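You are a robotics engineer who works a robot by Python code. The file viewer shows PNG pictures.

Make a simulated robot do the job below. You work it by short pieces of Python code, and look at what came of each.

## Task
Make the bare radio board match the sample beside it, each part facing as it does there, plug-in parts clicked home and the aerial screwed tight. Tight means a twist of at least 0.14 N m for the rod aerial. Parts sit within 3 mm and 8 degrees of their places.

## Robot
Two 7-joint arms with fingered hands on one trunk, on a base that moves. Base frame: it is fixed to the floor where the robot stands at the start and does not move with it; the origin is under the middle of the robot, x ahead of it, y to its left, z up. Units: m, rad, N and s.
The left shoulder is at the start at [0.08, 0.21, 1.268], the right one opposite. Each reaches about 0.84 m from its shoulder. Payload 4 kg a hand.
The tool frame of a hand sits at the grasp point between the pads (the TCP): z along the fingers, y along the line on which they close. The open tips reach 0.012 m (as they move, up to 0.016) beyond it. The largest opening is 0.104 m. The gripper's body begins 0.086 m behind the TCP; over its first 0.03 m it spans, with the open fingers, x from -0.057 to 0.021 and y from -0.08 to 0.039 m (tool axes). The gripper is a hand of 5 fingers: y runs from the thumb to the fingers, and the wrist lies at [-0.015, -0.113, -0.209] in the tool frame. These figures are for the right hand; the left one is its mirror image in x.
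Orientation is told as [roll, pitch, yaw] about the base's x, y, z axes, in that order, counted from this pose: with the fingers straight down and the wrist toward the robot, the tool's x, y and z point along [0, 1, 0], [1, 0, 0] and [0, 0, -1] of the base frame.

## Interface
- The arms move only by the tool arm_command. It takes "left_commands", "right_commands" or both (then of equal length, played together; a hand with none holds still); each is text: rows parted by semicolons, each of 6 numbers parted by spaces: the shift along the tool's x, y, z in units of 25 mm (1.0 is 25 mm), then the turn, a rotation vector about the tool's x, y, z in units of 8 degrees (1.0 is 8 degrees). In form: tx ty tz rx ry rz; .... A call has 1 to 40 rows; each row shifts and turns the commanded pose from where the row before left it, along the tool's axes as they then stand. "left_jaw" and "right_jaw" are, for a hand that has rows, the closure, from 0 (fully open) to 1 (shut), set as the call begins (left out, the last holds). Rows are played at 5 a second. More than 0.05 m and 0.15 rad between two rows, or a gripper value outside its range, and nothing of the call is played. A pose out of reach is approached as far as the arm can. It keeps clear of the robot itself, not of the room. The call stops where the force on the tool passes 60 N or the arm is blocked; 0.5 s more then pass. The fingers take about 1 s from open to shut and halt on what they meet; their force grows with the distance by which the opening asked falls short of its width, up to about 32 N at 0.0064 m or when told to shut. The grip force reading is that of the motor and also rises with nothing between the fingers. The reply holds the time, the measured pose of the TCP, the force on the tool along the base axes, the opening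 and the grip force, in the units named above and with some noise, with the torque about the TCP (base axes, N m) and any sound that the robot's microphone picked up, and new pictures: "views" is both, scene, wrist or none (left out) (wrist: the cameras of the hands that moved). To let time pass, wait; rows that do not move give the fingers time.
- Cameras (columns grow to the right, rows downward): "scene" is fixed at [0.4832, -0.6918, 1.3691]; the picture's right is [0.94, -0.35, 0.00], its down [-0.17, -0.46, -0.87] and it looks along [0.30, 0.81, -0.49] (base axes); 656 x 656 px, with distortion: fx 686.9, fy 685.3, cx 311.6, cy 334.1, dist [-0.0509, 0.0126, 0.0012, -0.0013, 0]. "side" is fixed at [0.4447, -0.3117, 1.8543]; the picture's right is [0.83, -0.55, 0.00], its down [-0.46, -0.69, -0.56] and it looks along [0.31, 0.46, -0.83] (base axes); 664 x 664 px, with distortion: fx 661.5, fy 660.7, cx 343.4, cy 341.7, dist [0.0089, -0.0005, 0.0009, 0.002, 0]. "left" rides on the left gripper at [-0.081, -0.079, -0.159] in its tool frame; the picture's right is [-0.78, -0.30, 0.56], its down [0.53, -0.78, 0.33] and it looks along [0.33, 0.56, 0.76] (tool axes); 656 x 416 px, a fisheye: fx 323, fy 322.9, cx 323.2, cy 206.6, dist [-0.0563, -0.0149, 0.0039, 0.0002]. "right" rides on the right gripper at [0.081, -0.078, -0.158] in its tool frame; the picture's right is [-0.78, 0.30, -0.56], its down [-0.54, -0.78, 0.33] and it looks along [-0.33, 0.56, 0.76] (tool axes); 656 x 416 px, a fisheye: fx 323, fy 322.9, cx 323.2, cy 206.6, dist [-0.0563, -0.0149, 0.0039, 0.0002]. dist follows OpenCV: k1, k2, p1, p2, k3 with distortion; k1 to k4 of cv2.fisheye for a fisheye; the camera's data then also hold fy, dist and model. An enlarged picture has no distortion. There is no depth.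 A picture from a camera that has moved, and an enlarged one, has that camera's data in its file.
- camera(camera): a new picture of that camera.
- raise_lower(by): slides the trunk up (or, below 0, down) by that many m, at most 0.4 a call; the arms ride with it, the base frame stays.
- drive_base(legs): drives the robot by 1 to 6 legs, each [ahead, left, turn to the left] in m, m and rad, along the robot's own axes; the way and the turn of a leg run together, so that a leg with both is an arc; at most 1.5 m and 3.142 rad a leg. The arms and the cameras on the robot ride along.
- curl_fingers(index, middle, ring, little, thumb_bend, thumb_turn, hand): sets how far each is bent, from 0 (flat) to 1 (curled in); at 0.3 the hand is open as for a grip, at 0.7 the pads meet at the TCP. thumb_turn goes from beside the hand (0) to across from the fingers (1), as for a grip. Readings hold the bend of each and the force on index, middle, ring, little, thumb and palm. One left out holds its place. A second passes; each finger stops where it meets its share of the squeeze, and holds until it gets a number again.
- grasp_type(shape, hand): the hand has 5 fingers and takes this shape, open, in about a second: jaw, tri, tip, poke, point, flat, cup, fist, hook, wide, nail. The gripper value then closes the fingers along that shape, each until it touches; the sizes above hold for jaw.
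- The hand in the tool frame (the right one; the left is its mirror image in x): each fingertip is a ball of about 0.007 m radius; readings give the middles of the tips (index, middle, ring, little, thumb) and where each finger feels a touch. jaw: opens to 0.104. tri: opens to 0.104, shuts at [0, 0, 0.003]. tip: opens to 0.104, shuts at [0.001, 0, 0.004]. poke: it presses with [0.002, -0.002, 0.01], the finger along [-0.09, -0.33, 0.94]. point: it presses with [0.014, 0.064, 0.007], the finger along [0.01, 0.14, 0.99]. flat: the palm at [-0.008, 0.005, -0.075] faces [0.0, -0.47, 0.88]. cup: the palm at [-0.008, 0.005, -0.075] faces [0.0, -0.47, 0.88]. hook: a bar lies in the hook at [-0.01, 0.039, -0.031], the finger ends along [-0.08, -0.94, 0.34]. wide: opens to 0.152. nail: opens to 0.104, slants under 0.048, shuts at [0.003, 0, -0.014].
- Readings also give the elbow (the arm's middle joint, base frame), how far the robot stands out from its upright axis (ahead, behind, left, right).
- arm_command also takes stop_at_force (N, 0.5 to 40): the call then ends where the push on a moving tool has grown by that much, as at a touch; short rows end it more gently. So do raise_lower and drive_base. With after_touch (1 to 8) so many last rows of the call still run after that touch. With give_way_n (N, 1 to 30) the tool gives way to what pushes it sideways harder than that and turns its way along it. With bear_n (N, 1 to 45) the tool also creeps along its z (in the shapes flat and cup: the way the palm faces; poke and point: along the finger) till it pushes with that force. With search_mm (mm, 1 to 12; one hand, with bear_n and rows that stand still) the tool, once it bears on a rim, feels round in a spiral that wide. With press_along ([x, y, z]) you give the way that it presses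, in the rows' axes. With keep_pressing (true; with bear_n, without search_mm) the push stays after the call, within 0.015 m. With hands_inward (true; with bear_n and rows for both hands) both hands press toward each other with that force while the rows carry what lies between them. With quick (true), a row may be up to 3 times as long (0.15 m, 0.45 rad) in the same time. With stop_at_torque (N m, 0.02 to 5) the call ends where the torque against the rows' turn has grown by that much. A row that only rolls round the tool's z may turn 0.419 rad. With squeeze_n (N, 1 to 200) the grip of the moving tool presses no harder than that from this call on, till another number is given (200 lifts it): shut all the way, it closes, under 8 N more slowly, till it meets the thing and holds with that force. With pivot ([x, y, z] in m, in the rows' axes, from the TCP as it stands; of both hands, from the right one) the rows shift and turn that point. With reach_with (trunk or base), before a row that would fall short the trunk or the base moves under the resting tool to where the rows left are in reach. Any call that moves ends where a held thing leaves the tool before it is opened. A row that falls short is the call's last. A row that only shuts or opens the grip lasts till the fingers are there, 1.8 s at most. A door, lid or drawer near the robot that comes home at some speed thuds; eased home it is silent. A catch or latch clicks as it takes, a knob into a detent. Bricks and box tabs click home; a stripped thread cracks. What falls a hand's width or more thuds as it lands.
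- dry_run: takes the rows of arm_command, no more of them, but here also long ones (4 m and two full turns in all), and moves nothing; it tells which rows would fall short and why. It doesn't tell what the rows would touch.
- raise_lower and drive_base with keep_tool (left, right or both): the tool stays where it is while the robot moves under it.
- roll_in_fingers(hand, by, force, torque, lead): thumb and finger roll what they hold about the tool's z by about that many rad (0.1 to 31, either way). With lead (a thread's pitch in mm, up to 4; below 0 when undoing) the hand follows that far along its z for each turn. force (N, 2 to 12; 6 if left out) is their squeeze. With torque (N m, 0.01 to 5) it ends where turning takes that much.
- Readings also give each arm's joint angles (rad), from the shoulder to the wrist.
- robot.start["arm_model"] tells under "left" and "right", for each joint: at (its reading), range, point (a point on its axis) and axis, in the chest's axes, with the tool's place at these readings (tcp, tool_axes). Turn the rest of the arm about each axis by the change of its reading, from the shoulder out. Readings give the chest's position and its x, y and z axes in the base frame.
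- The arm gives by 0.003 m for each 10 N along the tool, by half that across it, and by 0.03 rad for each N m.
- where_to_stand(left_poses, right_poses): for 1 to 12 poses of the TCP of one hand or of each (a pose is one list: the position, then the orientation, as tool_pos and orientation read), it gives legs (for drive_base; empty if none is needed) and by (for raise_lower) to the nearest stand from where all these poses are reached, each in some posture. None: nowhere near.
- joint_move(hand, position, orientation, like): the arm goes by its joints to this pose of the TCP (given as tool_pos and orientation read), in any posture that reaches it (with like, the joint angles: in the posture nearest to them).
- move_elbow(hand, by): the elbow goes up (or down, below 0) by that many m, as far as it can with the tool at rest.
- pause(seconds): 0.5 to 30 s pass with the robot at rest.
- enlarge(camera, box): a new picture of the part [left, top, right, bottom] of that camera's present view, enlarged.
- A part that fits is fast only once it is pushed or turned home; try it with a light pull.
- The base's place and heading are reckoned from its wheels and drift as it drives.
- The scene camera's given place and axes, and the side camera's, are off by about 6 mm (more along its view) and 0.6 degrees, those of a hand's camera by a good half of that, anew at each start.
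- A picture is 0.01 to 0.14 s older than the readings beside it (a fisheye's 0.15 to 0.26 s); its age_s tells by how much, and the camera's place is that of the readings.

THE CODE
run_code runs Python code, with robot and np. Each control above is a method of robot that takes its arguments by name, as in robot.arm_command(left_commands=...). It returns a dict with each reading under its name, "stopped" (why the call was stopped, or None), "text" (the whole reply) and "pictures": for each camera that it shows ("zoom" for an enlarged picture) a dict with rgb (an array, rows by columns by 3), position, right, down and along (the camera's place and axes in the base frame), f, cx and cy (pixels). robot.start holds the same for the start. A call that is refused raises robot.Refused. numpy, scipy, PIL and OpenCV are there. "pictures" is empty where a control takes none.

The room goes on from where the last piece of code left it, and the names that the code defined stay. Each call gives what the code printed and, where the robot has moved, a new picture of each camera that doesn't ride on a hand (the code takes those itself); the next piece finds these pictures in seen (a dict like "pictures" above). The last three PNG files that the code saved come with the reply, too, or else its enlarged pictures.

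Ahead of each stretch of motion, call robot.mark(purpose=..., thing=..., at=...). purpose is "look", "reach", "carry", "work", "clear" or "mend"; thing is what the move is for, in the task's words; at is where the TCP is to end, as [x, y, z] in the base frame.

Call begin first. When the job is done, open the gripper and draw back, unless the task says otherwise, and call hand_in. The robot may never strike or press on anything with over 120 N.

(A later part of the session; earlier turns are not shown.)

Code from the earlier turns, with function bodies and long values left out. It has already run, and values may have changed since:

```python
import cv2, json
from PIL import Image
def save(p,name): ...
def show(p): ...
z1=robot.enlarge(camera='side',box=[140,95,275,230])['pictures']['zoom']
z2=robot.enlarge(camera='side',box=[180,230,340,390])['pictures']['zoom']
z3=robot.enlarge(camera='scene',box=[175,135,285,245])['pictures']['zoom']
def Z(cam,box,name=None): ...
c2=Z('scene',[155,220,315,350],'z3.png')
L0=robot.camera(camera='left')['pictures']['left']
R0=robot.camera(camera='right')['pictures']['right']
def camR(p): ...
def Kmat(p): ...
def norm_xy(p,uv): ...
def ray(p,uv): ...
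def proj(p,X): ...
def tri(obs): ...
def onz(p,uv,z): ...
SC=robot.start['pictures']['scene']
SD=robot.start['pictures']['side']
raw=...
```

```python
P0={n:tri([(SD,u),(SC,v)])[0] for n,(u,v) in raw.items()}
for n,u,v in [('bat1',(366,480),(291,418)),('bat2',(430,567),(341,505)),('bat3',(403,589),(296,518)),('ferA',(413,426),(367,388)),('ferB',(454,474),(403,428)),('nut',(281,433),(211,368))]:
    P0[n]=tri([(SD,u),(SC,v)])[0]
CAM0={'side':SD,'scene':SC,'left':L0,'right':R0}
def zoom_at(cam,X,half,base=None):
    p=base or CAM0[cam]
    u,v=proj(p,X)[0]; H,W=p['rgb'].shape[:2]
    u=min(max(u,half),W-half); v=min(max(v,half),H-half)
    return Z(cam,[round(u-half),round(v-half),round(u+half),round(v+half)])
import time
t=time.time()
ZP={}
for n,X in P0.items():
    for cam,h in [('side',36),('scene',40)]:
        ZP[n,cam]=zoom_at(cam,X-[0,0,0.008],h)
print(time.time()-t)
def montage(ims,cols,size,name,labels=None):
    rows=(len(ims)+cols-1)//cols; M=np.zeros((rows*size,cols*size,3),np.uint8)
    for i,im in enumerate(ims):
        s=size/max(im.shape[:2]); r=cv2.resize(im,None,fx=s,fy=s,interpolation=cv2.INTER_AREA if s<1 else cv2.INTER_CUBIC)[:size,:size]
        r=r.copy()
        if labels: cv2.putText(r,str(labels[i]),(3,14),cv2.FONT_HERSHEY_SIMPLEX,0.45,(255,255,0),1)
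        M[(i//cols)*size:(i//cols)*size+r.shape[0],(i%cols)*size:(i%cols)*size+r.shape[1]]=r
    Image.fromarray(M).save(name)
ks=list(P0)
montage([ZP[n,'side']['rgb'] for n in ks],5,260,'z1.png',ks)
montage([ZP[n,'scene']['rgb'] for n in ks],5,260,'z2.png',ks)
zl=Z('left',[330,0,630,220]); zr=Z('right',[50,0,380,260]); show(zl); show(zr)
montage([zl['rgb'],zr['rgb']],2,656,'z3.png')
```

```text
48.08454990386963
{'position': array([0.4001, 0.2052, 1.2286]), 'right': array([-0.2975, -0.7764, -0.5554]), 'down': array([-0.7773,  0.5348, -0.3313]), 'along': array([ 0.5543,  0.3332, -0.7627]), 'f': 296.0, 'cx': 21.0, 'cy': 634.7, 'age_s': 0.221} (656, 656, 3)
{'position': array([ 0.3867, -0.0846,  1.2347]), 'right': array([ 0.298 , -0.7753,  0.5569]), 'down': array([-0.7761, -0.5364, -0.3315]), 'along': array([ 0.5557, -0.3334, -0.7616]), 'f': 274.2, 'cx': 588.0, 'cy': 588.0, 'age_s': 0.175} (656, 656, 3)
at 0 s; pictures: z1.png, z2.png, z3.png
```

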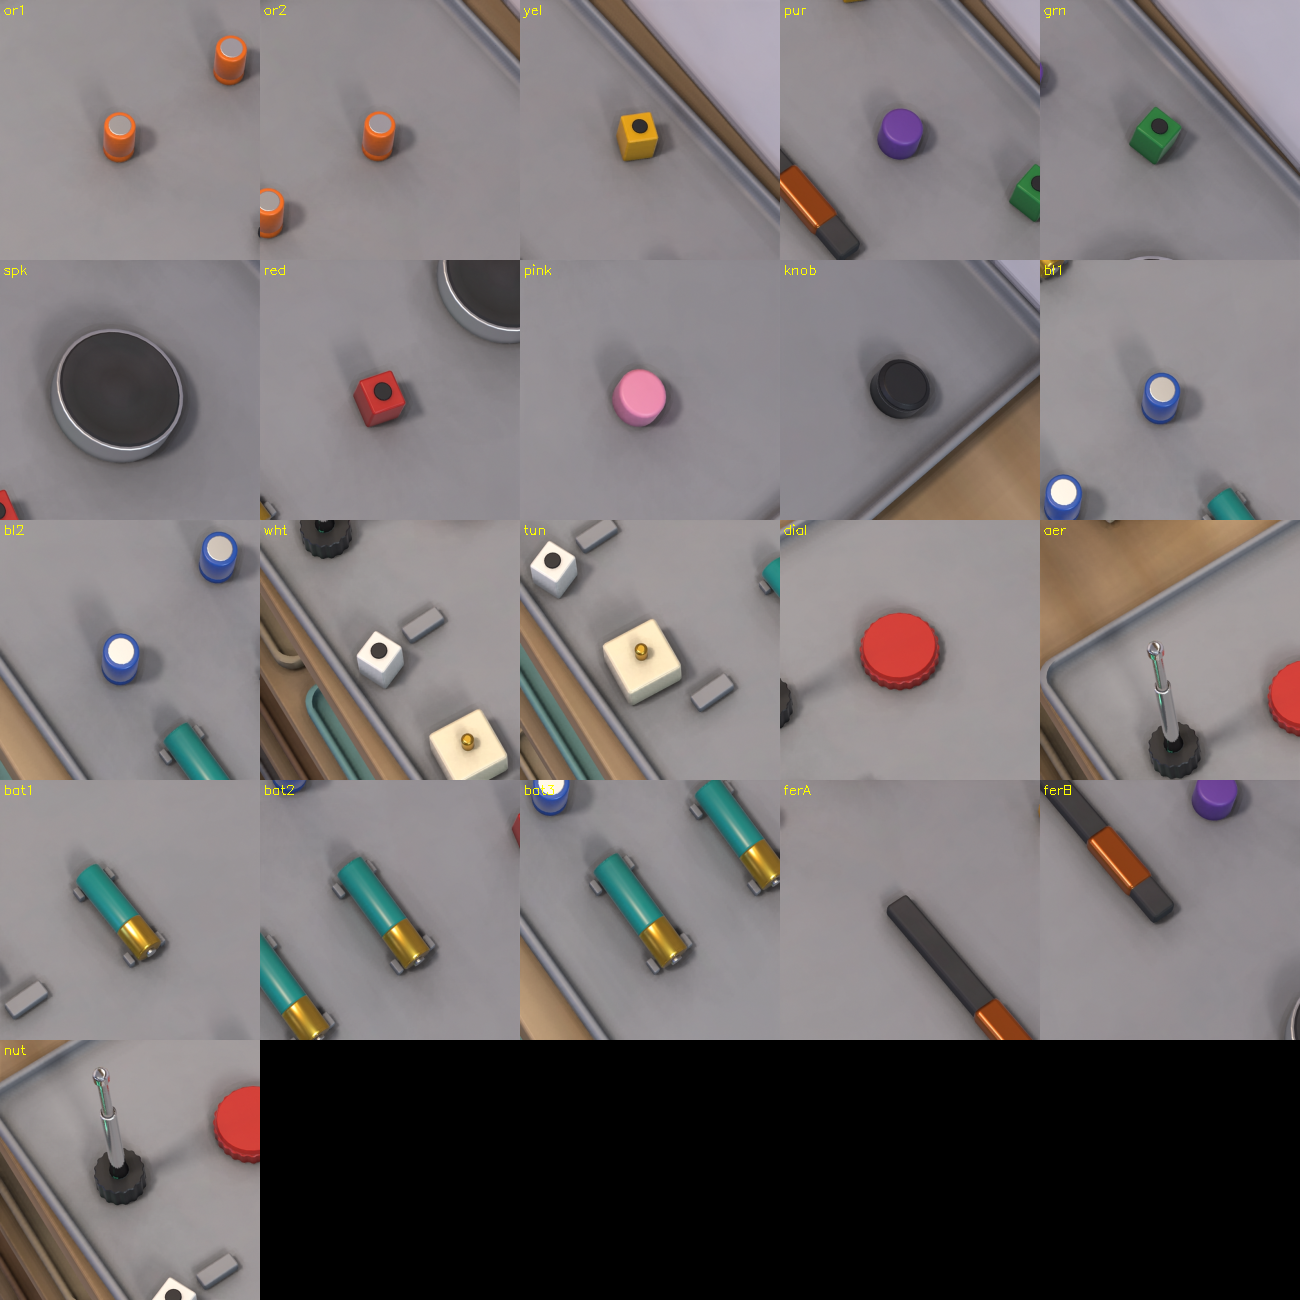

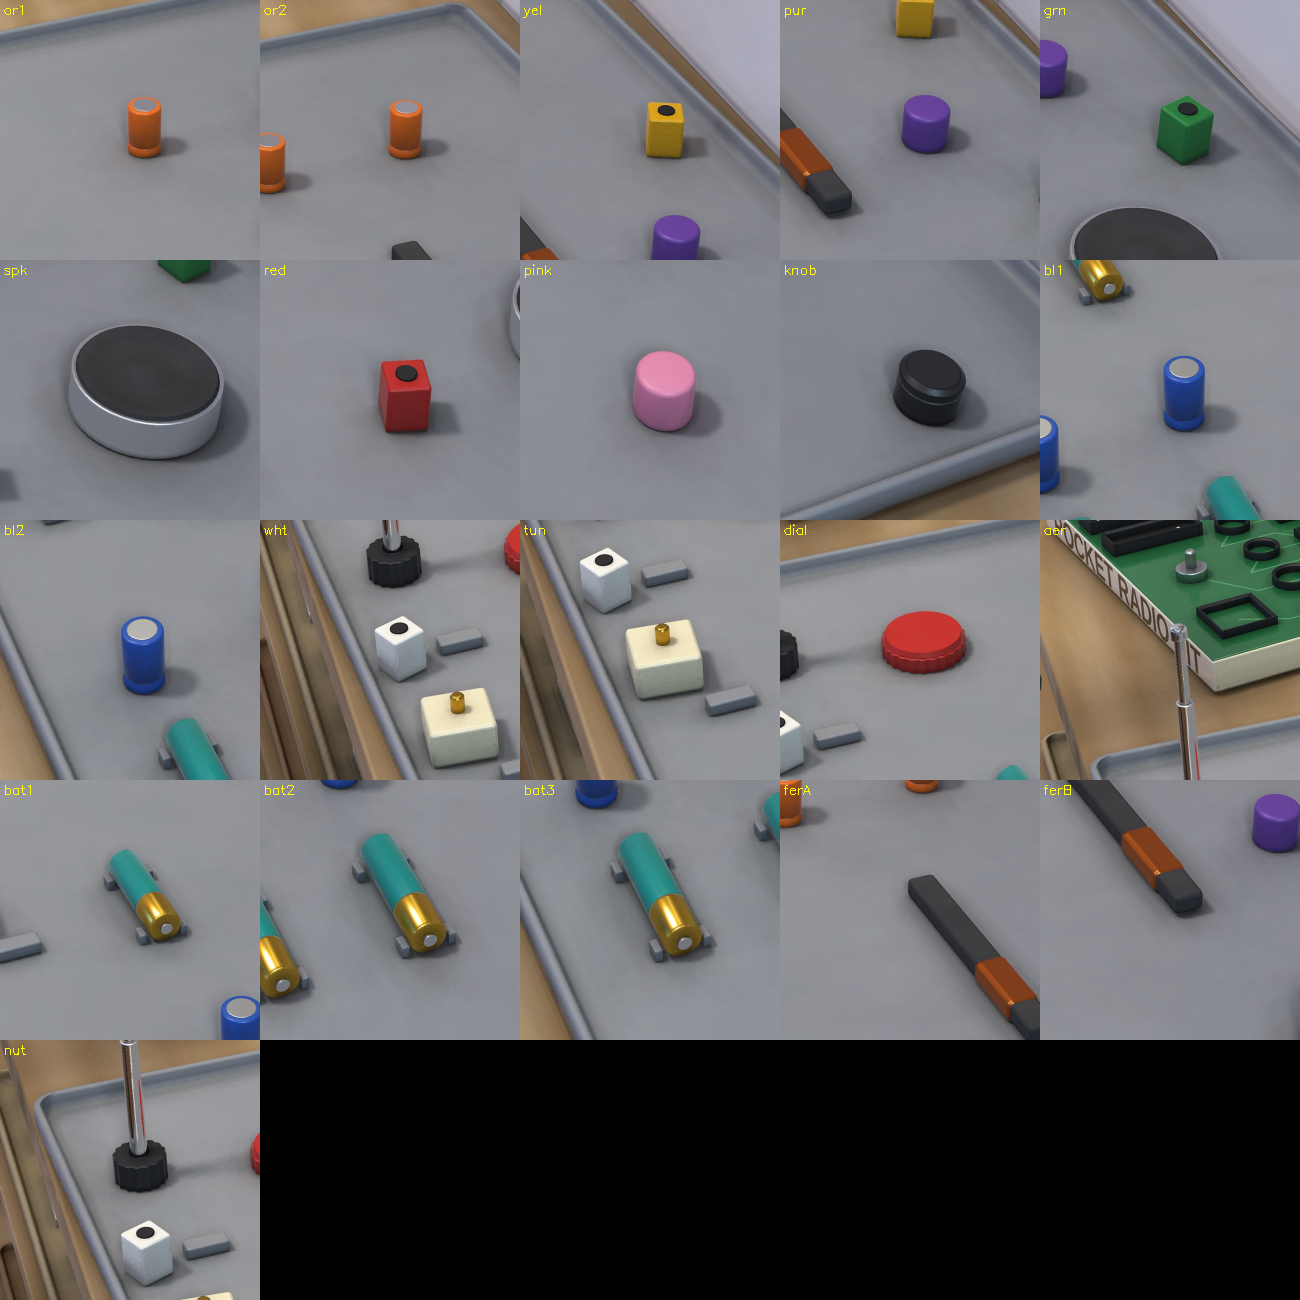

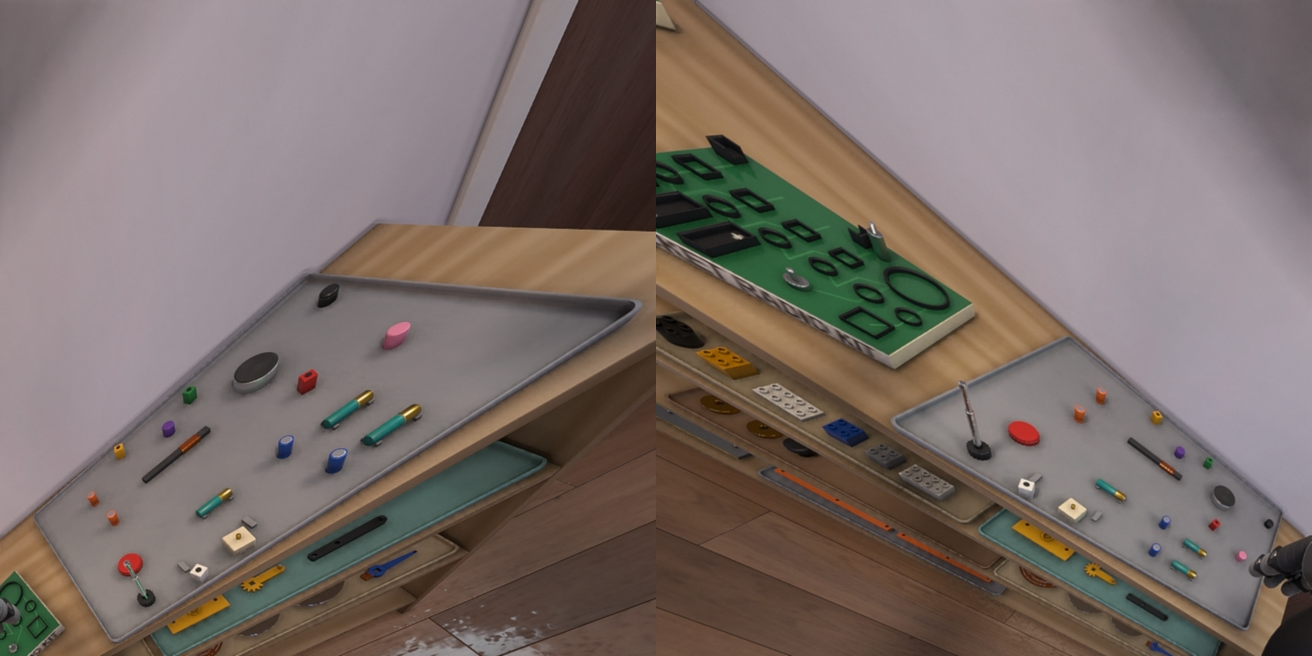

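```python
PV={};PM={};PS={}
def par(n,v,s,keep=False):
    if keep and n in PV: return n
    PV[n]=float(v);PM[n]=float(v);PS[n]=float(s); return n
for cam in ['side','scene','left','right']:
    fx=cam in('side','scene')
    for i in range(3):
        par(f'{cam}.t{i}',0,(0.006 if fx else 0.0035)*(1.5 if i==2 else 1)); par(f'{cam}.r{i}',0,np.radians(0.6 if fx else 0.35))
for i,s in enumerate([1e-5,1e-5,1e-5]): par(f'ep0.{i}',0,s)
class View:
    def __init__(s,p,cam,shot=None,ep=None):
        s.p=p;s.cam=cam;s.shot=shot;s.ep=ep;s.R0=camR(p);s.o0=np.array(p['position'],float)
        s.names=[f'{cam}.t{i}' for i in range(3)]+[f'{cam}.r{i}' for i in range(3)]
        if shot is not None:
            for i in range(3):
                par(f'{shot}.t{i}',0,0.0004,True); par(f'{shot}.r{i}',0,0.0015,True)
            s.names+=[f'{shot}.t{i}' for i in range(3)]+[f'{shot}.r{i}' for i in range(3)]
        if ep is not None: s.names+=[f'{ep}.{i}' for i in range(3)]
        s._lab=None
    def pose(s,V=None):
        V=V or PV
        t=np.array([V[f'{s.cam}.t{i}'] for i in range(3)]); r=np.array([V[f'{s.cam}.r{i}'] for i in range(3)])
        if s.shot is not None:
            t=t+[V[f'{s.shot}.t{i}'] for i in range(3)]; r=r+[V[f'{s.shot}.r{i}'] for i in range(3)]
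        R=cv2.Rodrigues(r)[0]@s.R0; o=s.o0+s.R0.T@t
        if s.ep is not None:
            a=V[f'{s.ep}.2']; Q=np.array([[np.cos(a),-np.sin(a),0],[np.sin(a),np.cos(a),0],[0,0,1]])
            o=Q@o+[V[f'{s.ep}.0'],V[f'{s.ep}.1'],0]; R=R@Q.T
        return R,o
    def cal(s):
        R,o=s.pose(); q=dict(s.p); q.update(position=o,right=R[0],down=R[1],along=R[2]); return q
    def proj(s,X,V=None):
        R,o=s.pose(V); p=s.p; c=(np.asarray(X,float).reshape(-1,3)-o)@R.T
        if p.get('model')=='fisheye':
            r=np.hypot(c[:,0],c[:,1]); th=np.arctan2(r,c[:,2]); k=p['dist']
            td=th*(1+k[0]*th**2+k[1]*th**4+k[2]*th**6+k[3]*th**8); xy=c[:,:2]*(td/np.maximum(r,1e-9))[:,None]
        else:
            xy=c[:,:2]/c[:,2:]
            if p.get('model')=='radial':
                k1,k2,p1,p2,k3=p['dist']; x,y=xy.T; r2=x*x+y*y; g=1+k1*r2+k2*r2*r2
                xy=np.c_[x*g+2*p1*x*y+p2*(r2+2*x*x),y*g+p1*(r2+2*y*y)+2*p2*x*y]
        return xy*[p['f'],p.get('fy',p['f'])]+[p['cx'],p['cy']]
    def lab(s):
        if s._lab is None:
            im=cv2.GaussianBlur(s.p['rgb'].astype(np.float32)/255,(0,0),1.0); s._lab=cv2.cvtColor(im,cv2.COLOR_RGB2LAB)
        return s._lab
def solve(obs,free=None,iters=6,verbose=False,huber=1.5):
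    names=sorted({n for o in obs for n in o.names if (free is None or (free(n) if callable(free) else n in free))}); ix={n:i for i,n in enumerate(names)}
    for it in range(iters):
        H=np.diag([1/PS[n]**2 for n in names]); g=np.array([(PV[n]-PM[n])/PS[n]**2 for n in names]); cost=0;N=0
        for o in obs:
            r=o.res(PV)
            if len(r)==0: continue
            ns=[n for n in dict.fromkeys(o.names) if n in ix]; J=np.zeros((len(r),len(ns)))
            for k,n in enumerate(ns):
                v=PV[n]; PV[n]=v+1e-6; J[:,k]=(o.res(PV)-r)/1e-6; PV[n]=v
            w=1/(1+(r/huber)**2) if (it>0 or getattr(o,'robust0',False)) else np.ones(len(r)); w=w*getattr(o,'w',1.0)
            ii=[ix[n] for n in ns]; H[np.ix_(ii,ii)]+=J.T@(J*w[:,None]); g[ii]+=J.T@(w*r); cost+=np.sum(np.minimum(r*r,9));N+=len(r)
        d=np.linalg.solve(H,-g)
        for n in names: PV[n]+=d[ix[n]]
        if verbose: print(it,np.sqrt(cost/N),np.abs(d).max())
    C=np.linalg.inv(H); return {n:np.sqrt(C[i,i]) for n,i in ix.items()}
class PtObs:
    def __init__(s,view,fn,names,uv,sig): s.v=view;s.fn=fn;s.uv=np.array(uv,float);s.sig=sig;s.names=view.names+list(names)
    def res(s,V): return (s.v.proj(s.fn(V),V)[0]-s.uv)/s.sig
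class FnObs:
    def __init__(s,fn,names): s.res=lambda V:np.atleast_1d(fn(V)); s.names=list(names)
def pt(n): return (lambda V:np.array([V[n+'.x'],V[n+'.y'],V[n+'.z']])),[n+'.x',n+'.y',n+'.z']
vSD=View(SD,'side');vSC=View(SC,'scene');vL0=View(L0,'left','L0','ep0');vR0=View(R0,'right','R0','ep0')
lp={'or1':(414,89),'or2':(394,70),'yel':(413,35),'pur':(451,25),'red':(531,21),'pink':(563,15),'bl1':(533,55),'bl2':(561,73),'wht':(493,146),'tun':(518,120),'dial':(433,133)}
rp={'or1':(168,42),'or2':(189,24),'yel':(235,33),'pur':(255,61),'grn':(283,69),'spk':(300,102),'red':(289,131),'pink':(319,168),'knob':(351,131),'bl1':(235,130),'bl2':(222,160),'wht':(120,110),'tun':(149,125),'dial':(126,67),'aer':(98,48)}
obs=[]
def addpt(n,lst):
    X=tri([(v.cal(),uv) for v,uv,s in lst])[0]
    for i,a in enumerate('xyz'): par(f'k_{n}.{a}',X[i],1)
    f,ns=pt('k_'+n)
    for v,uv,s in lst: obs.append(PtObs(v,f,ns,uv,s))
for n,(u,v) in raw.items():
    addpt(n,[(vSD,u,1),(vSC,v,1)]+([(vL0,lp[n],1)] if n in lp else [])+([(vR0,rp[n],1)] if n in rp else []))
vz1=View(z1,'side');vz2=View(z2,'side');vz3=View(z3,'scene');vc2=View(c2,'scene');vzr=View(zr,'right','R0','ep0')
for n,u,v,w in [('b0',(301,80),(383,186),None),('b1',(627,341),(628,369),(974-656,303)),('b2',(343,568),(254,476),(891-656,357)),('b3',(20,278),(39,268),None),('post',(457,216),(478,231),(871-656,225)),('pot',(256,389),(224,335),None)]:
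    addpt(n,[(vz2,u,2),(vc2,v,2)]+([(vzr,w,2)] if w else []))
for n,u,v in [('s1',(597,408),(615,474)),('s2',(241,549),(157,526)),('s3',(48,254),(67,337)),('saer',(421,73),(486,67))]:
    addpt(n,[(vz1,u,2),(vz3,v,2)])
def samez(a,b,s=0.0005): obs.append(FnObs(lambda V:(V[f'k_{a}.z']-V[f'k_{b}.z'])/s,[f'k_{a}.z',f'k_{b}.z']))
for n in ['b1','b2','b3','s1','s2','s3']: samez('b0',n)
for n in ['or2','bl1','bl2']: samez('or1',n,0.001)
for n in ['grn','red','wht']: samez('yel',n,0.001)
samez('pur','pink',0.001)
sd=solve(obs,verbose=True)
for cam in ['side','scene','left','right']: print(cam,np.array([PV[f'{cam}.t{i}'] for i in range(3)])*1000,np.degrees([PV[f'{cam}.r{i}'] for i in range(3)]))
K={n[2:-2]:np.array([PV[n[:-2]+'.'+a] for a in 'xyz']) for n in PV if n.startswith('k_') and n.endswith('.x')}
for n in K: print(n,K[n],np.array([sd[f'k_{n}.{a}'] for a in 'xyz']))
```

```text
0 2.417600614710361 0.05761571422767246
1 0.4010517091550137 0.0006040551627430867
2 0.39036203764372146 0.0001300246625923198
3 0.3909251744848245 6.274287869111491e-05
4 0.3912268190589737 3.1282576199972124e-05
5 0.39138179987464927 1.5432913485761508e-05
side [ 0.7921  1.3272 -3.089 ] [-0.3045  0.0181 -0.0867]
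scene [-1.2038  2.1451  8.2918] [0.4829 0.3951 0.0978]
left [-1.0588 -0.3288  4.4588] [-0.0655  0.1957  0.1057]
right [ 1.7873  1.2382 -3.993 ] [ 0.1784 -0.0613 -0.0128]
or1 [0.8076 0.1463 0.8103] [0.0051 0.0038 0.0054]
or2 [0.8816 0.1511 0.8103] [0.0057 0.004  0.0055]
yel [0.9425 0.0631 0.8073] [0.0061 0.0038 0.0055]
pur [ 0.9048 -0.016   0.8037] [0.0057 0.0036 0.0056]
grn [ 0.9378 -0.0758  0.8071] [0.0059 0.0036 0.0055]
spk [ 0.8779 -0.1455  0.8062] [0.0054 0.0037 0.0058]
red [ 0.7947 -0.1566  0.8073] [0.0047 0.0034 0.0055]
pink [ 0.7678 -0.2409  0.8037] [0.0045 0.0036 0.0055]
knob [ 0.9121 -0.2767  0.8015] [0.0057 0.0041 0.0058]
bl1 [ 0.7199 -0.0748  0.8107] [0.0043 0.0032 0.0054]
bl2 [ 0.6575 -0.0863  0.8105] [0.0039 0.0031 0.0054]
wht [0.6264 0.1064 0.8075] [0.0038 0.0034 0.0055]
tun [0.6359 0.0461 0.81  ] [0.0039 0.0032 0.0055]
dial [0.7097 0.169  0.7998] [0.0046 0.0039 0.0058]
aer [0.6397 0.183  0.896 ] [0.0041 0.0043 0.0054]
b0 [0.8093 0.5846 0.8046] [0.0061 0.0074 0.0059]
b1 [0.8567 0.3521 0.8046] [0.0059 0.0054 0.0059]
b2 [0.6802 0.3156 0.8045] [0.0046 0.005  0.0059]
b3 [0.6317 0.5477 0.8046] [0.0049 0.0069 0.0059]
post [0.8148 0.4354 0.8423] [0.0057 0.0061 0.0057]
pot [0.6914 0.4142 0.8208] [0.0048 0.0059 0.0059]
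s1 [0.9331 0.7656 0.8046] [0.0074 0.0093 0.0059]
s2 [0.7521 0.7741 0.8045] [0.0062 0.0091 0.0059]
s3 [0.7636 1.0097 0.8046] [0.007  0.0117 0.006 ]
saer [0.9109 0.8531 0.9451] [0.0074 0.0104 0.0054]
at 0 s; pictures: none, as the robot has not moved
```

```python
from scipy.spatial import ConvexHull
from scipy.ndimage import map_coordinates
NA=48; ANG=np.arange(NA)*2*np.pi/NA; CS=np.c_[np.cos(ANG),np.sin(ANG)]
def Rz(a): return np.array([[np.cos(a),-np.sin(a),0],[np.sin(a),np.cos(a),0],[0,0,1]])
def circ(r,z): return np.c_[CS*r,np.full(NA,z)]
def cylp(r,z0,z1,b=0.001,b0=None):
    b0=b if b0 is None else b0
    return np.vstack([circ(r-b,z1),circ(r-.293*b,z1-.293*b),circ(r,z1-b),circ(r,z0+b0),circ(r-.293*b0,z0+.293*b0),circ(r-b0,z0)])
_sp=np.array([[np.cos(a)*np.cos(e),np.sin(a)*np.cos(e),np.sin(e)] for e in (0,np.pi/4) for a in (0,np.pi/4,np.pi/2)]+[[0,0,1]])
def boxp(a,c,z0,z1,b=0.001):
    out=[]
    for sx in(-1,1):
        for sy in(-1,1):
            for sz in(-1,1):
                out.append(np.array([sx*(a/2-b),sy*(c/2-b),(z0+z1)/2+sz*((z1-z0)/2-b)])+b*_sp*[sx,sy,sz])
    return np.vstack(out)
class Shape:
    def __init__(s,name,fn,names,inside=None): s.name=name;s.fn=fn;s.names=list(names);s.inside=inside
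class EdgeObs:
    robust0=True
    def __init__(s,view,shape,keep=None,minG=1.2,sig=0.00025,step=0.0012):
        s.v=view;s.sh=shape;s.names=view.names+shape.names;s.keep=keep;s.minG=minG;s.sigm=sig;s.step=step;s.I=np.zeros(0,int);s.off=np.zeros(2)
    def samples(s):
        X=s.sh.fn(PV);uv=s.v.proj(X);c=X.mean(0)
        R,o=s.v.pose(); d=c-o; e=np.cross(d,R[1]); e/=np.linalg.norm(e); e2=np.cross(d,e); e2/=np.linalg.norm(e2)
        u0=s.v.proj(c)[0]; s.ppm=np.sqrt(np.linalg.norm(s.v.proj(c+e*1e-3)[0]-u0)*np.linalg.norm(s.v.proj(c+e2*1e-3)[0]-u0))*1000
        h=ConvexHull(uv).vertices; h2=np.roll(h,-1); L=np.linalg.norm(uv[h2]-uv[h],axis=1); cum=np.r_[0,np.cumsum(L)]
        n=int(np.clip(cum[-1]/(s.step*s.ppm),24,160)); a=(np.arange(n)+.5)*cum[-1]/n; k=np.searchsorted(cum,a)-1
        I=h[k];J=h2[k];t=((a-cum[k])/L[k])[:,None]; p=uv[I]*(1-t)+uv[J]*t; T=(uv[J]-uv[I])/L[k][:,None]; N=np.c_[T[:,1],-T[:,0]]
        s.outline=uv[h]
        H,W=s.v.p['rgb'].shape[:2]; m=(p[:,0]>6)&(p[:,0]<W-7)&(p[:,1]>6)&(p[:,1]<H-7)
        if s.keep is not None: m&=s.keep(p,N,X[I]*(1-t)+X[J]*t)
        return I[m],J[m],t[m],p[m],N[m]
    def profile(s,p,N,w):
        k=np.arange(-w-1,w+1.01,0.5); Q=p[:,None]+N[:,None]*k[None,:,None]; lab=s.v.lab()
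        pr=np.stack([map_coordinates(lab[...,c],[Q[...,1],Q[...,0]],order=1,mode='nearest') for c in range(3)],-1)
        return k[1:-1],np.linalg.norm((pr[:,2:]-pr[:,:-2])*[0.8,1,1],axis=-1)
    def align(s,win):
        I,J,t,p,N=s.samples(); s.off=np.zeros(2)
        if len(p)<5: return
        w=int(win*s.ppm)+1; k,G=s.profile(p,N,int(w*1.5)+1); G=np.minimum(G,4.0)
        best=-1;g=np.arange(-w,w+1,max(1,w//14)); D=np.array([(a,b) for a in g for b in g],float)
        idx=np.clip(np.round((D@N.T-k[0])*2).astype(int),0,len(k)-1)
        from scipy.ndimage import maximum_filter1d
        G=maximum_filter1d(G,max(3,int(0.001*s.ppm*2)),axis=1)
        sc=G[np.arange(len(p))[None],idx].sum(1); s.off=D[sc>=sc.max()*0.99].mean(0)
    def find(s,win):
        I,J,t,p,N=s.samples(); p=p+s.off; s.off=np.zeros(2)
        if len(p)==0: s.I=I;s.E=p; return
        w=max(2.0,round(win*s.ppm)); k,G=s.profile(p,N,w)
        j=np.argmax(G*np.exp(-0.5*(k/w)**2),1); r=np.arange(len(p)); jj=np.clip(j,1,len(k)-2)
        a,b,c=G[r,jj-1],G[r,jj],G[r,jj+1]; dd=np.clip(0.5*(a-c)/np.minimum(a-2*b+c,-1e-6),-1,1)*0.5
        m=(b>s.minG)&(j==jj)
        s.I,s.J,s.t,s.N=I[m],J[m],t[m],N[m]; s.E=(p+N*(k[jj]+dd)[:,None])[m]
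        s.sig=max(s.sigm*s.ppm,0.4); s.w=min(1,12/max(m.sum(),1))
    def res(s,V):
        if len(s.I)==0: return np.zeros(0)
        X=s.sh.fn(V); p=s.v.proj(X[s.I]*(1-s.t)+X[s.J]*s.t)
        return np.sum((p-s.E)*s.N,1)/s.sig
def overlay(eos,crop=None,pad=0.006,size=None,pts=True):
    v=eos[0].v; im=v.p['rgb']
    for e in eos: e.samples()
    if crop:
        al=np.vstack([e.outline for e in eos]); c=(al.min(0)+al.max(0))/2; h=(al.max(0)-al.min(0)).max()/2+pad*eos[0].ppm
    else: c=np.array(im.shape[1::-1])/2; h=max(im.shape[:2])/2
    size=size or int(2*h); sc=size/(2*h); M=np.array([[sc,0,-(c[0]-h)*sc],[0,sc,-(c[1]-h)*sc]])
    o=cv2.warpAffine(im,M,(size,size),flags=cv2.INTER_CUBIC)
    for e in eos:
        cv2.polylines(o,[np.round((e.outline*sc+M[:,2])*16).astype(np.int32)],True,(255,255,0),1,cv2.LINE_AA,4)
        if pts and len(e.I):
            for q in e.E*sc+M[:,2]: cv2.circle(o,(int(round(q[0])),int(round(q[1]))),1,(255,0,255),-1)
    return o
def fit(eos,extra=(),free=None,wins=(0.002,0.0012,0.0008),align=None,iters=3):
    for k,w in enumerate(wins):
        for e in eos:
            if k==0 and align: e.align(align)
            e.find(w)
        sd=solve(list(eos)+list(extra),free,iters)
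    return sd
# tray parts
par('tray.z',0.7885,0.02)
DIM={'cap':(0.0072,0.022),'tr':(0.009,0.016),'spk':(0.028,0.017),'knob':(0.0095,0.0135),'dial':(0.018,0.010),'nut':(0.0115,0.014),'can':(0.0145,0.019),'tun':(0.026,0.016),'bat':(0.007,0.050),'fer':(0.012,0.125)}
for k,(a,b) in DIM.items(): par(k+'.a',a,0.005); par(k+'.h',b,0.01)
par('fer.t',0.008,0.003); par('bat.z',0.0,0.001); par('fer.z',0.0,0.001)
BEV={'cap':0.0012,'tr':0.002,'spk':0.001,'knob':0.0012,'dial':0.0012,'nut':0.0006,'can':0.001,'tun':0.0012}
def local(kind,V):
    a,h=V[kind+'.a'],V[kind+'.h']
    if kind in('can','tun'): return boxp(a,a,0,h,BEV[kind])
    if kind=='bat':
        q=cylp(a,-h/2,h/2,0.001); return q[:,[2,0,1]]+[0,0,a]
    if kind=='fer': return boxp(h,a,0,V['fer.t'],0.001)
    return cylp(a,0,h,BEV[kind])
def dimnames(kind): return [kind+'.a',kind+'.h']+(['fer.t'] if kind=='fer' else [])
KIND={'or1':'cap','or2':'cap','bl1':'cap','bl2':'cap','yel':'can','grn':'can','red':'can','wht':'can','pur':'tr','pink':'tr','spk':'spk','knob':'knob','dial':'dial','nut':'nut','tun':'tun','bat1':'bat','bat2':'bat','bat3':'bat','fer':'fer'}
def trayshape(n):
    k=KIND[n]; zz=[k+'.z'] if k in('bat','fer') else []
    return Shape(n,lambda V:local(k,V)@Rz(V[n+'.yaw']).T+[V[n+'.x'],V[n+'.y'],V['tray.z']+(V[zz[0]] if zz else 0)],[n+'.x',n+'.y',n+'.yaw','tray.z']+dimnames(k)+zz)
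cSD,cSC=vSD.cal(),vSC.cal()
for n,u,v in [('bat1',(366,480),(291,418)),('bat2',(430,567),(341,505)),('bat3',(403,589),(296,518)),('ferA',(413,426),(367,388)),('ferB',(454,474),(403,428)),('nut',(281,433),(211,368))]:
    K[n]=tri([(cSD,u),(cSC,v)])[0]; print(n,K[n])
K['fer']=(K['ferA']+K['ferB'])/2
YAW0={'yel':-25,'grn':20,'red':-12,'wht':25,'tun':-5,'bat1':-90,'bat2':-90,'bat3':-90,'fer':np.degrees(np.arctan2(*(K['ferB']-K['ferA'])[1::-1]))}
for n in KIND:
    par(n+'.x',K[n][0],0.05);par(n+'.y',K[n][1],0.05);par(n+'.yaw',np.radians(YAW0.get(n,0)),1 if n in YAW0 else 1e-4)
TS={n:trayshape(n) for n in KIND}
EO={}
for n in KIND:
    for cam in('side','scene'):
        if n=='fer': ZP[n,cam]=zoom_at(cam,K[n],50,{'side':cSD,'scene':cSC}[cam])
        EO[n,cam]=EdgeObs(View(ZP[n,cam],cam),TS[n])
t=time.time()
notcam=lambda n:n.split('.')[0] not in('side','scene','left','right','L0','R0','ep0')
fit(list(EO.values()),free=notcam,align=0.004,wins=(0.002,0.0015,0.001)); print(time.time()-t)
montage([overlay([EO[n,'side']],True,size=260) for n in KIND],5,260,'z1.png',list(KIND))
montage([overlay([EO[n,'scene']],True,size=260) for n in KIND],5,260,'z2.png',list(KIND))
for k in DIM: print(k,PV[k+'.a'],PV[k+'.h'])
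print(PV['tray.z'])
```

```text
bat1 [0.715  0.0273 0.7964]
bat2 [ 0.7173 -0.1462  0.793 ]
bat3 [ 0.6613 -0.1499  0.7954]
ferA [0.8459 0.0674 0.7884]
ferB [ 0.846  -0.0471  0.7979]
nut [0.6395 0.1807 0.8009]
2.442777156829834
cap 0.007876703374387992 0.024869052123774618
tr 0.00998938809094156 0.017988386798059752
spk 0.02760635523924454 0.018579258335360675
knob 0.009700499711065421 0.0132205586135168
dial 0.018343566173721567 0.011442952306785749
nut 0.012141032406782395 0.014046031774905012
can 0.015699043667483 0.020703344842568614
tun 0.027327925258949087 0.017451434728363684
bat 0.006901048935943745 0.048425130359199646
fer 0.01246657287845281 0.12098355998393959
0.7871114169264425
at 0 s; pictures: z1.png, z2.png
```

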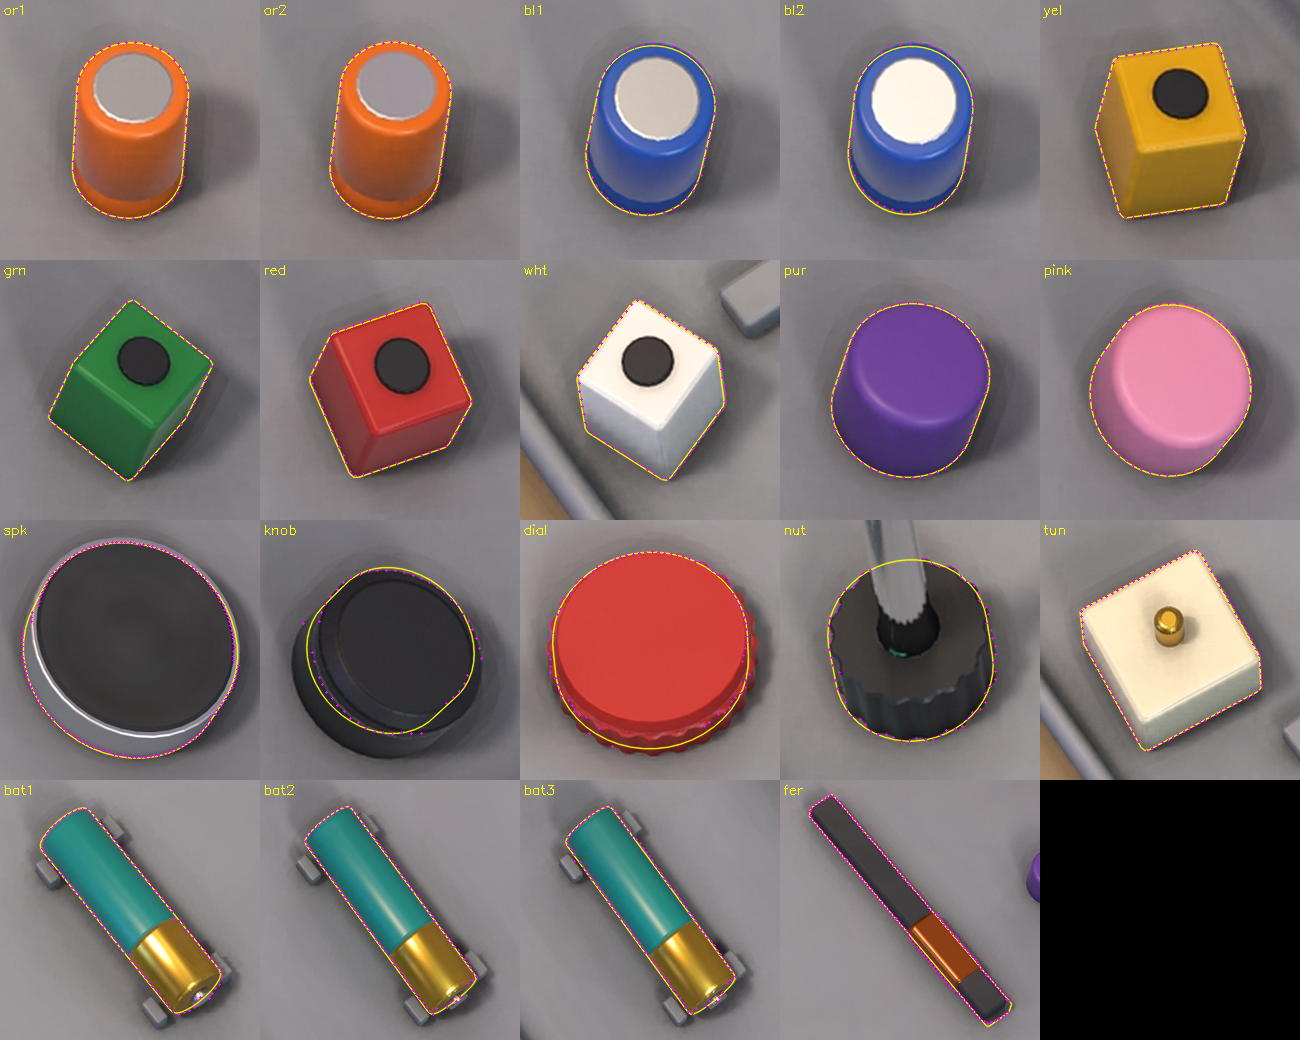

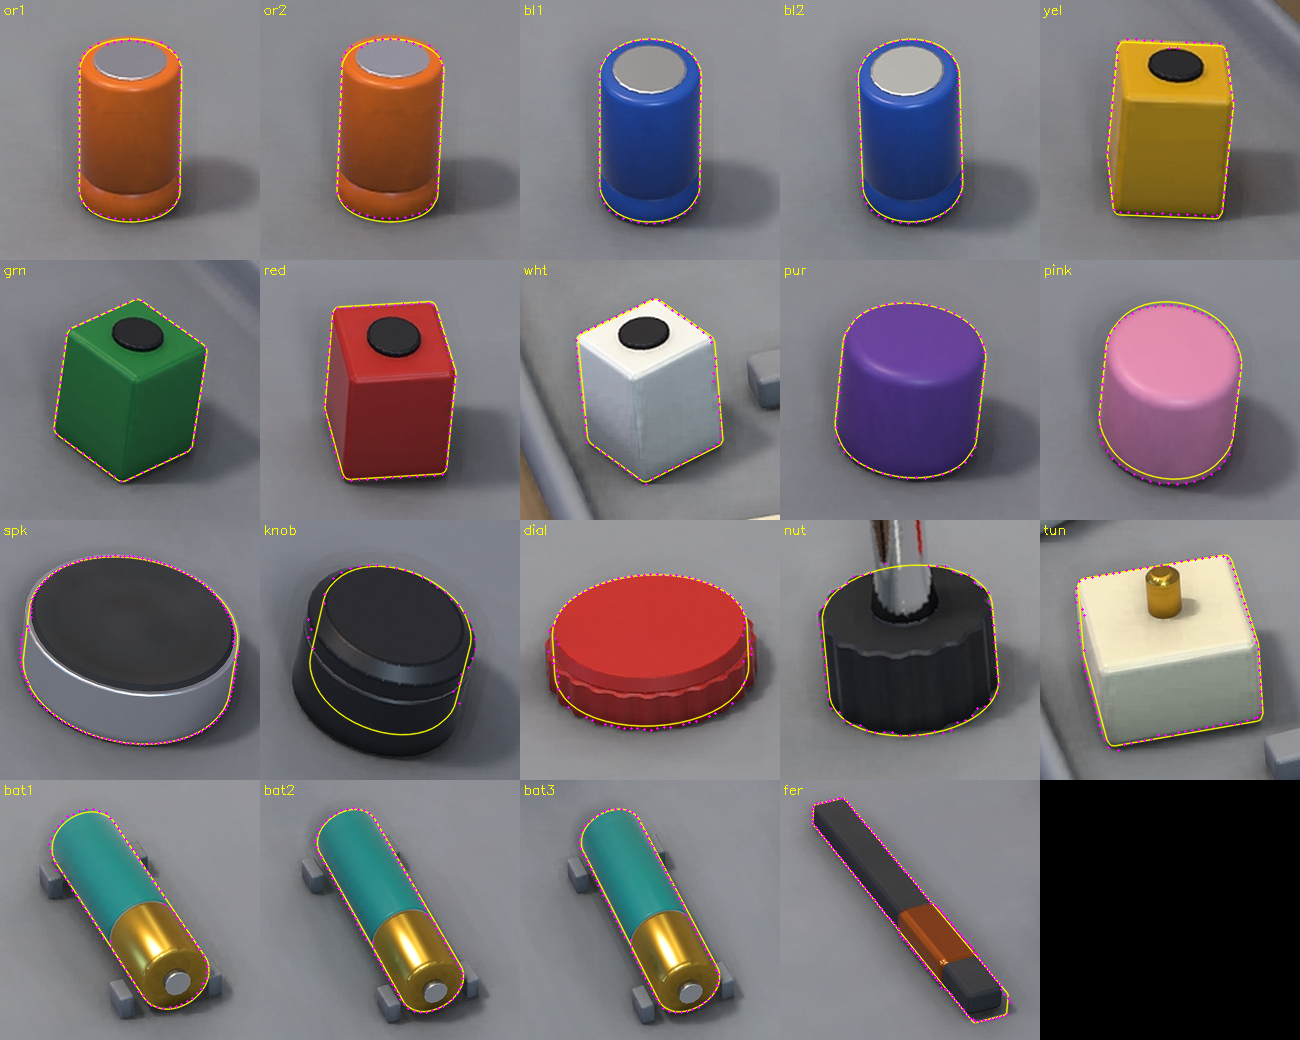

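```python
for k,(a,h) in {'knob':(0.011,0.016),'dial':(0.0198,0.0105),'spk':(0.0288,0.018)}.items(): PV[k+'.a']=PM[k+'.a']=a;PV[k+'.h']=PM[k+'.h']=h
PV['fer.h']=0.118
_local0=local
def local(kind,V):
    a,h=V[kind+'.a'],V[kind+'.h']
    if kind=='dial': return np.vstack([circ(a,0.0003),circ(a,h*0.68),circ(a*0.93,h*0.88),circ(a*0.88,h)])
    if kind=='knob': return np.vstack([circ(a-0.0005,0),circ(a,0.001),circ(a,h*0.86),circ(a*0.83,h)])
    return _local0(kind,V)
par('brd.x',(K['b0'][0]+K['b2'][0])/2,0.05);par('brd.y',(K['b0'][1]+K['b2'][1])/2,0.05);par('brd.z',K['b0'][2],0.02);par('brd.yaw',np.radians(11.7),0.2)
par('brd.a',0.180,0.005);par('brd.b',0.237,0.005);par('brd.h',0.018,0.003)
BN=['brd.x','brd.y','brd.z','brd.yaw']
def b2w(q,V=None):
    V=V or PV; return np.asarray(q,float)@Rz(V['brd.yaw']).T+[V['brd.x'],V['brd.y'],V['brd.z']]
def w2b(X): return (np.asarray(X,float)-[PV['brd.x'],PV['brd.y'],PV['brd.z']])@Rz(PV['brd.yaw'])
cz2=vz2.cal()
spix={'c1':(169,210),'c2':(220,253),'c3':(271,297),'c4':(324,342),'q1':(224,170),'q2':(275,212),'q3':(327,255),'q4':(380,299),'t1':(381,390),'t2':(437,438),'sp':(499,339),'tu':(342,479),'h1':(96,260),'h2':(139,299),'h3':(184,339),'f1':(287,105),'f2':(437,228),'post':(460,262),'pot':(258,405)}
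SK={'c':'rc','q':'rq','t':'rt','h':'rh','f':'rf'}
SKIND={n:({'sp':'rs','tu':'ru','post':'rp','pot':'ro'}.get(n) or SK[n[0]]) for n in spix}
SDIM={'rc':(0.0108,0,0.005),'rq':(0.0215,0.0215,0.005),'rt':(0.0128,0,0.005),'rs':(0.032,0,0.005),'ru':(0.034,0.034,0.005),'rh':(0.056,0.020,0.008),'rf':(0.018,0.016,0.014),'rp':(0.007,0,0.028),'ro':(0.009,0,0.005)}
for k,(a,b,h) in SDIM.items():
    par(k+'.a',a,0.004);par(k+'.b',b,0.004);par(k+'.h',h,0.004)
for n,uv in spix.items():
    k=SKIND[n]; q=w2b(onz(cz2,uv,PV['brd.z']+(0.004 if n=='post' else SDIM[k][2]/2))); print(n,q*1000)
    par('s_'+n+'.x',q[0],0.01);par('s_'+n+'.y',q[1],0.01)
def sockshape(n):
    k=SKIND[n]
    def fn(V):
        q=cylp(V[k+'.a'],0,V[k+'.h'],0.0003,0.00005) if SDIM[k][1]==0 else boxp(V[k+'.a'],V[k+'.b'],-0.0002,V[k+'.h'],0.0003)
        return b2w(q+[V['s_'+n+'.x'],V['s_'+n+'.y'],0],V)
    return Shape(n,fn,BN+['s_'+n+'.x','s_'+n+'.y',k+'.a',k+'.h']+([k+'.b'] if SDIM[k][1] else []))
SS={n:sockshape(n) for n in spix}
brdtop=Shape('brd',lambda V:b2w(np.array([[sx*V['brd.a']/2,sy*V['brd.b']/2,0] for sx,sy in[(1,1),(1,-1),(-1,-1),(-1,1)]]),V),BN+['brd.a','brd.b'])
BZ={}
for cam,base in[('side',cSD),('scene',cSC)]:
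    for j,q in enumerate([(0.045,0.06),(0.045,-0.06),(-0.045,0.06),(-0.045,-0.06)]):
        BZ[cam,j]=View(zoom_at(cam,b2w([*q,0.005]),52,base),cam)
def bestview(views,sh):
    def sc(v):
        uv=v.proj(sh.fn(PV)); H,W=v.p['rgb'].shape[:2]; return min(uv.min(),W-uv[:,0].max(),H-uv[:,1].max())
    return max(views,key=sc)
BO={}
for n in spix:
    for cam in('side','scene'): BO[n,cam]=EdgeObs(bestview([BZ[cam,j] for j in range(4)],SS[n]),SS[n])
for k,v in BZ.items(): BO['brd',k]=EdgeObs(v,brdtop,step=0.004)
fit(list(BO.values())+list(EO.values()),free=notcam,align=0.002,wins=(0.002,0.0015,0.001,0.0008))
for cam,nm in[('side','z1.png'),('scene','z2.png')]:
    montage([overlay([e for e in BO.values() if e.v is BZ[cam,j]]) for j in range(4)],2,664,nm)
montage([overlay([EO[n,c]],True,size=260) for c in('side','scene') for n in['knob','dial','spk','fer']],4,260,'z3.png')
for k in SDIM: print(k,PV[k+'.a'],PV[k+'.b'],PV[k+'.h'])
```

```text
c1 [-13.7223  98.0813   2.5   ]
c2 [-13.4948  59.3409   2.5   ]
c3 [-13.6693  20.9989   2.5   ]
c4 [-13.5619 -17.6077   2.5   ]
q1 [21.9576 98.5336  2.5   ]
q2 [22.1969 59.8643  2.5   ]
q3 [22.363  21.2287  2.5   ]
q4 [ 22.4582 -17.3444   2.5   ]
t1 [-13.2956 -57.9775   2.5   ]
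t2 [-13.3627 -97.0488   2.5   ]
sp [ 46.2829 -75.7153   2.5   ]
tu [-59.6541 -82.8419   2.5   ]
h1 [-59.2929  97.8784   4.    ]
h2 [-59.7376  64.3139   4.    ]
h3 [-59.884   30.2799   4.    ]
f1 [ 69.9433 105.4049   7.    ]
f2 [69.2391 -7.4271  7.    ]
post [ 64.2385 -29.0814   4.    ]
pot [-59.6436 -23.3451   2.5   ]
rc 0.010234746194499928 0.0 0.0050809697294322284
rq 0.02064488597002411 0.020381263387691567 0.0050870765757784885
rt 0.012286706892908393 0.0 0.004925442503653884
rs 0.03160397344115024 0.0 0.0060332275011554725
ru 0.03273775962830556 0.032685265710649815 0.004680358898100583
rh 0.054850789511314564 0.01837518231712692 0.008096997051455678
rf 0.019163974972065855 0.012508260129012355 0.013930344133323325
rp 0.006894068109497557 0.0 0.027813925114281986
ro 0.008735316332240001 0.0 0.006052155358313603
at 0 s; pictures: z1.png, z2.png, z3.png
```

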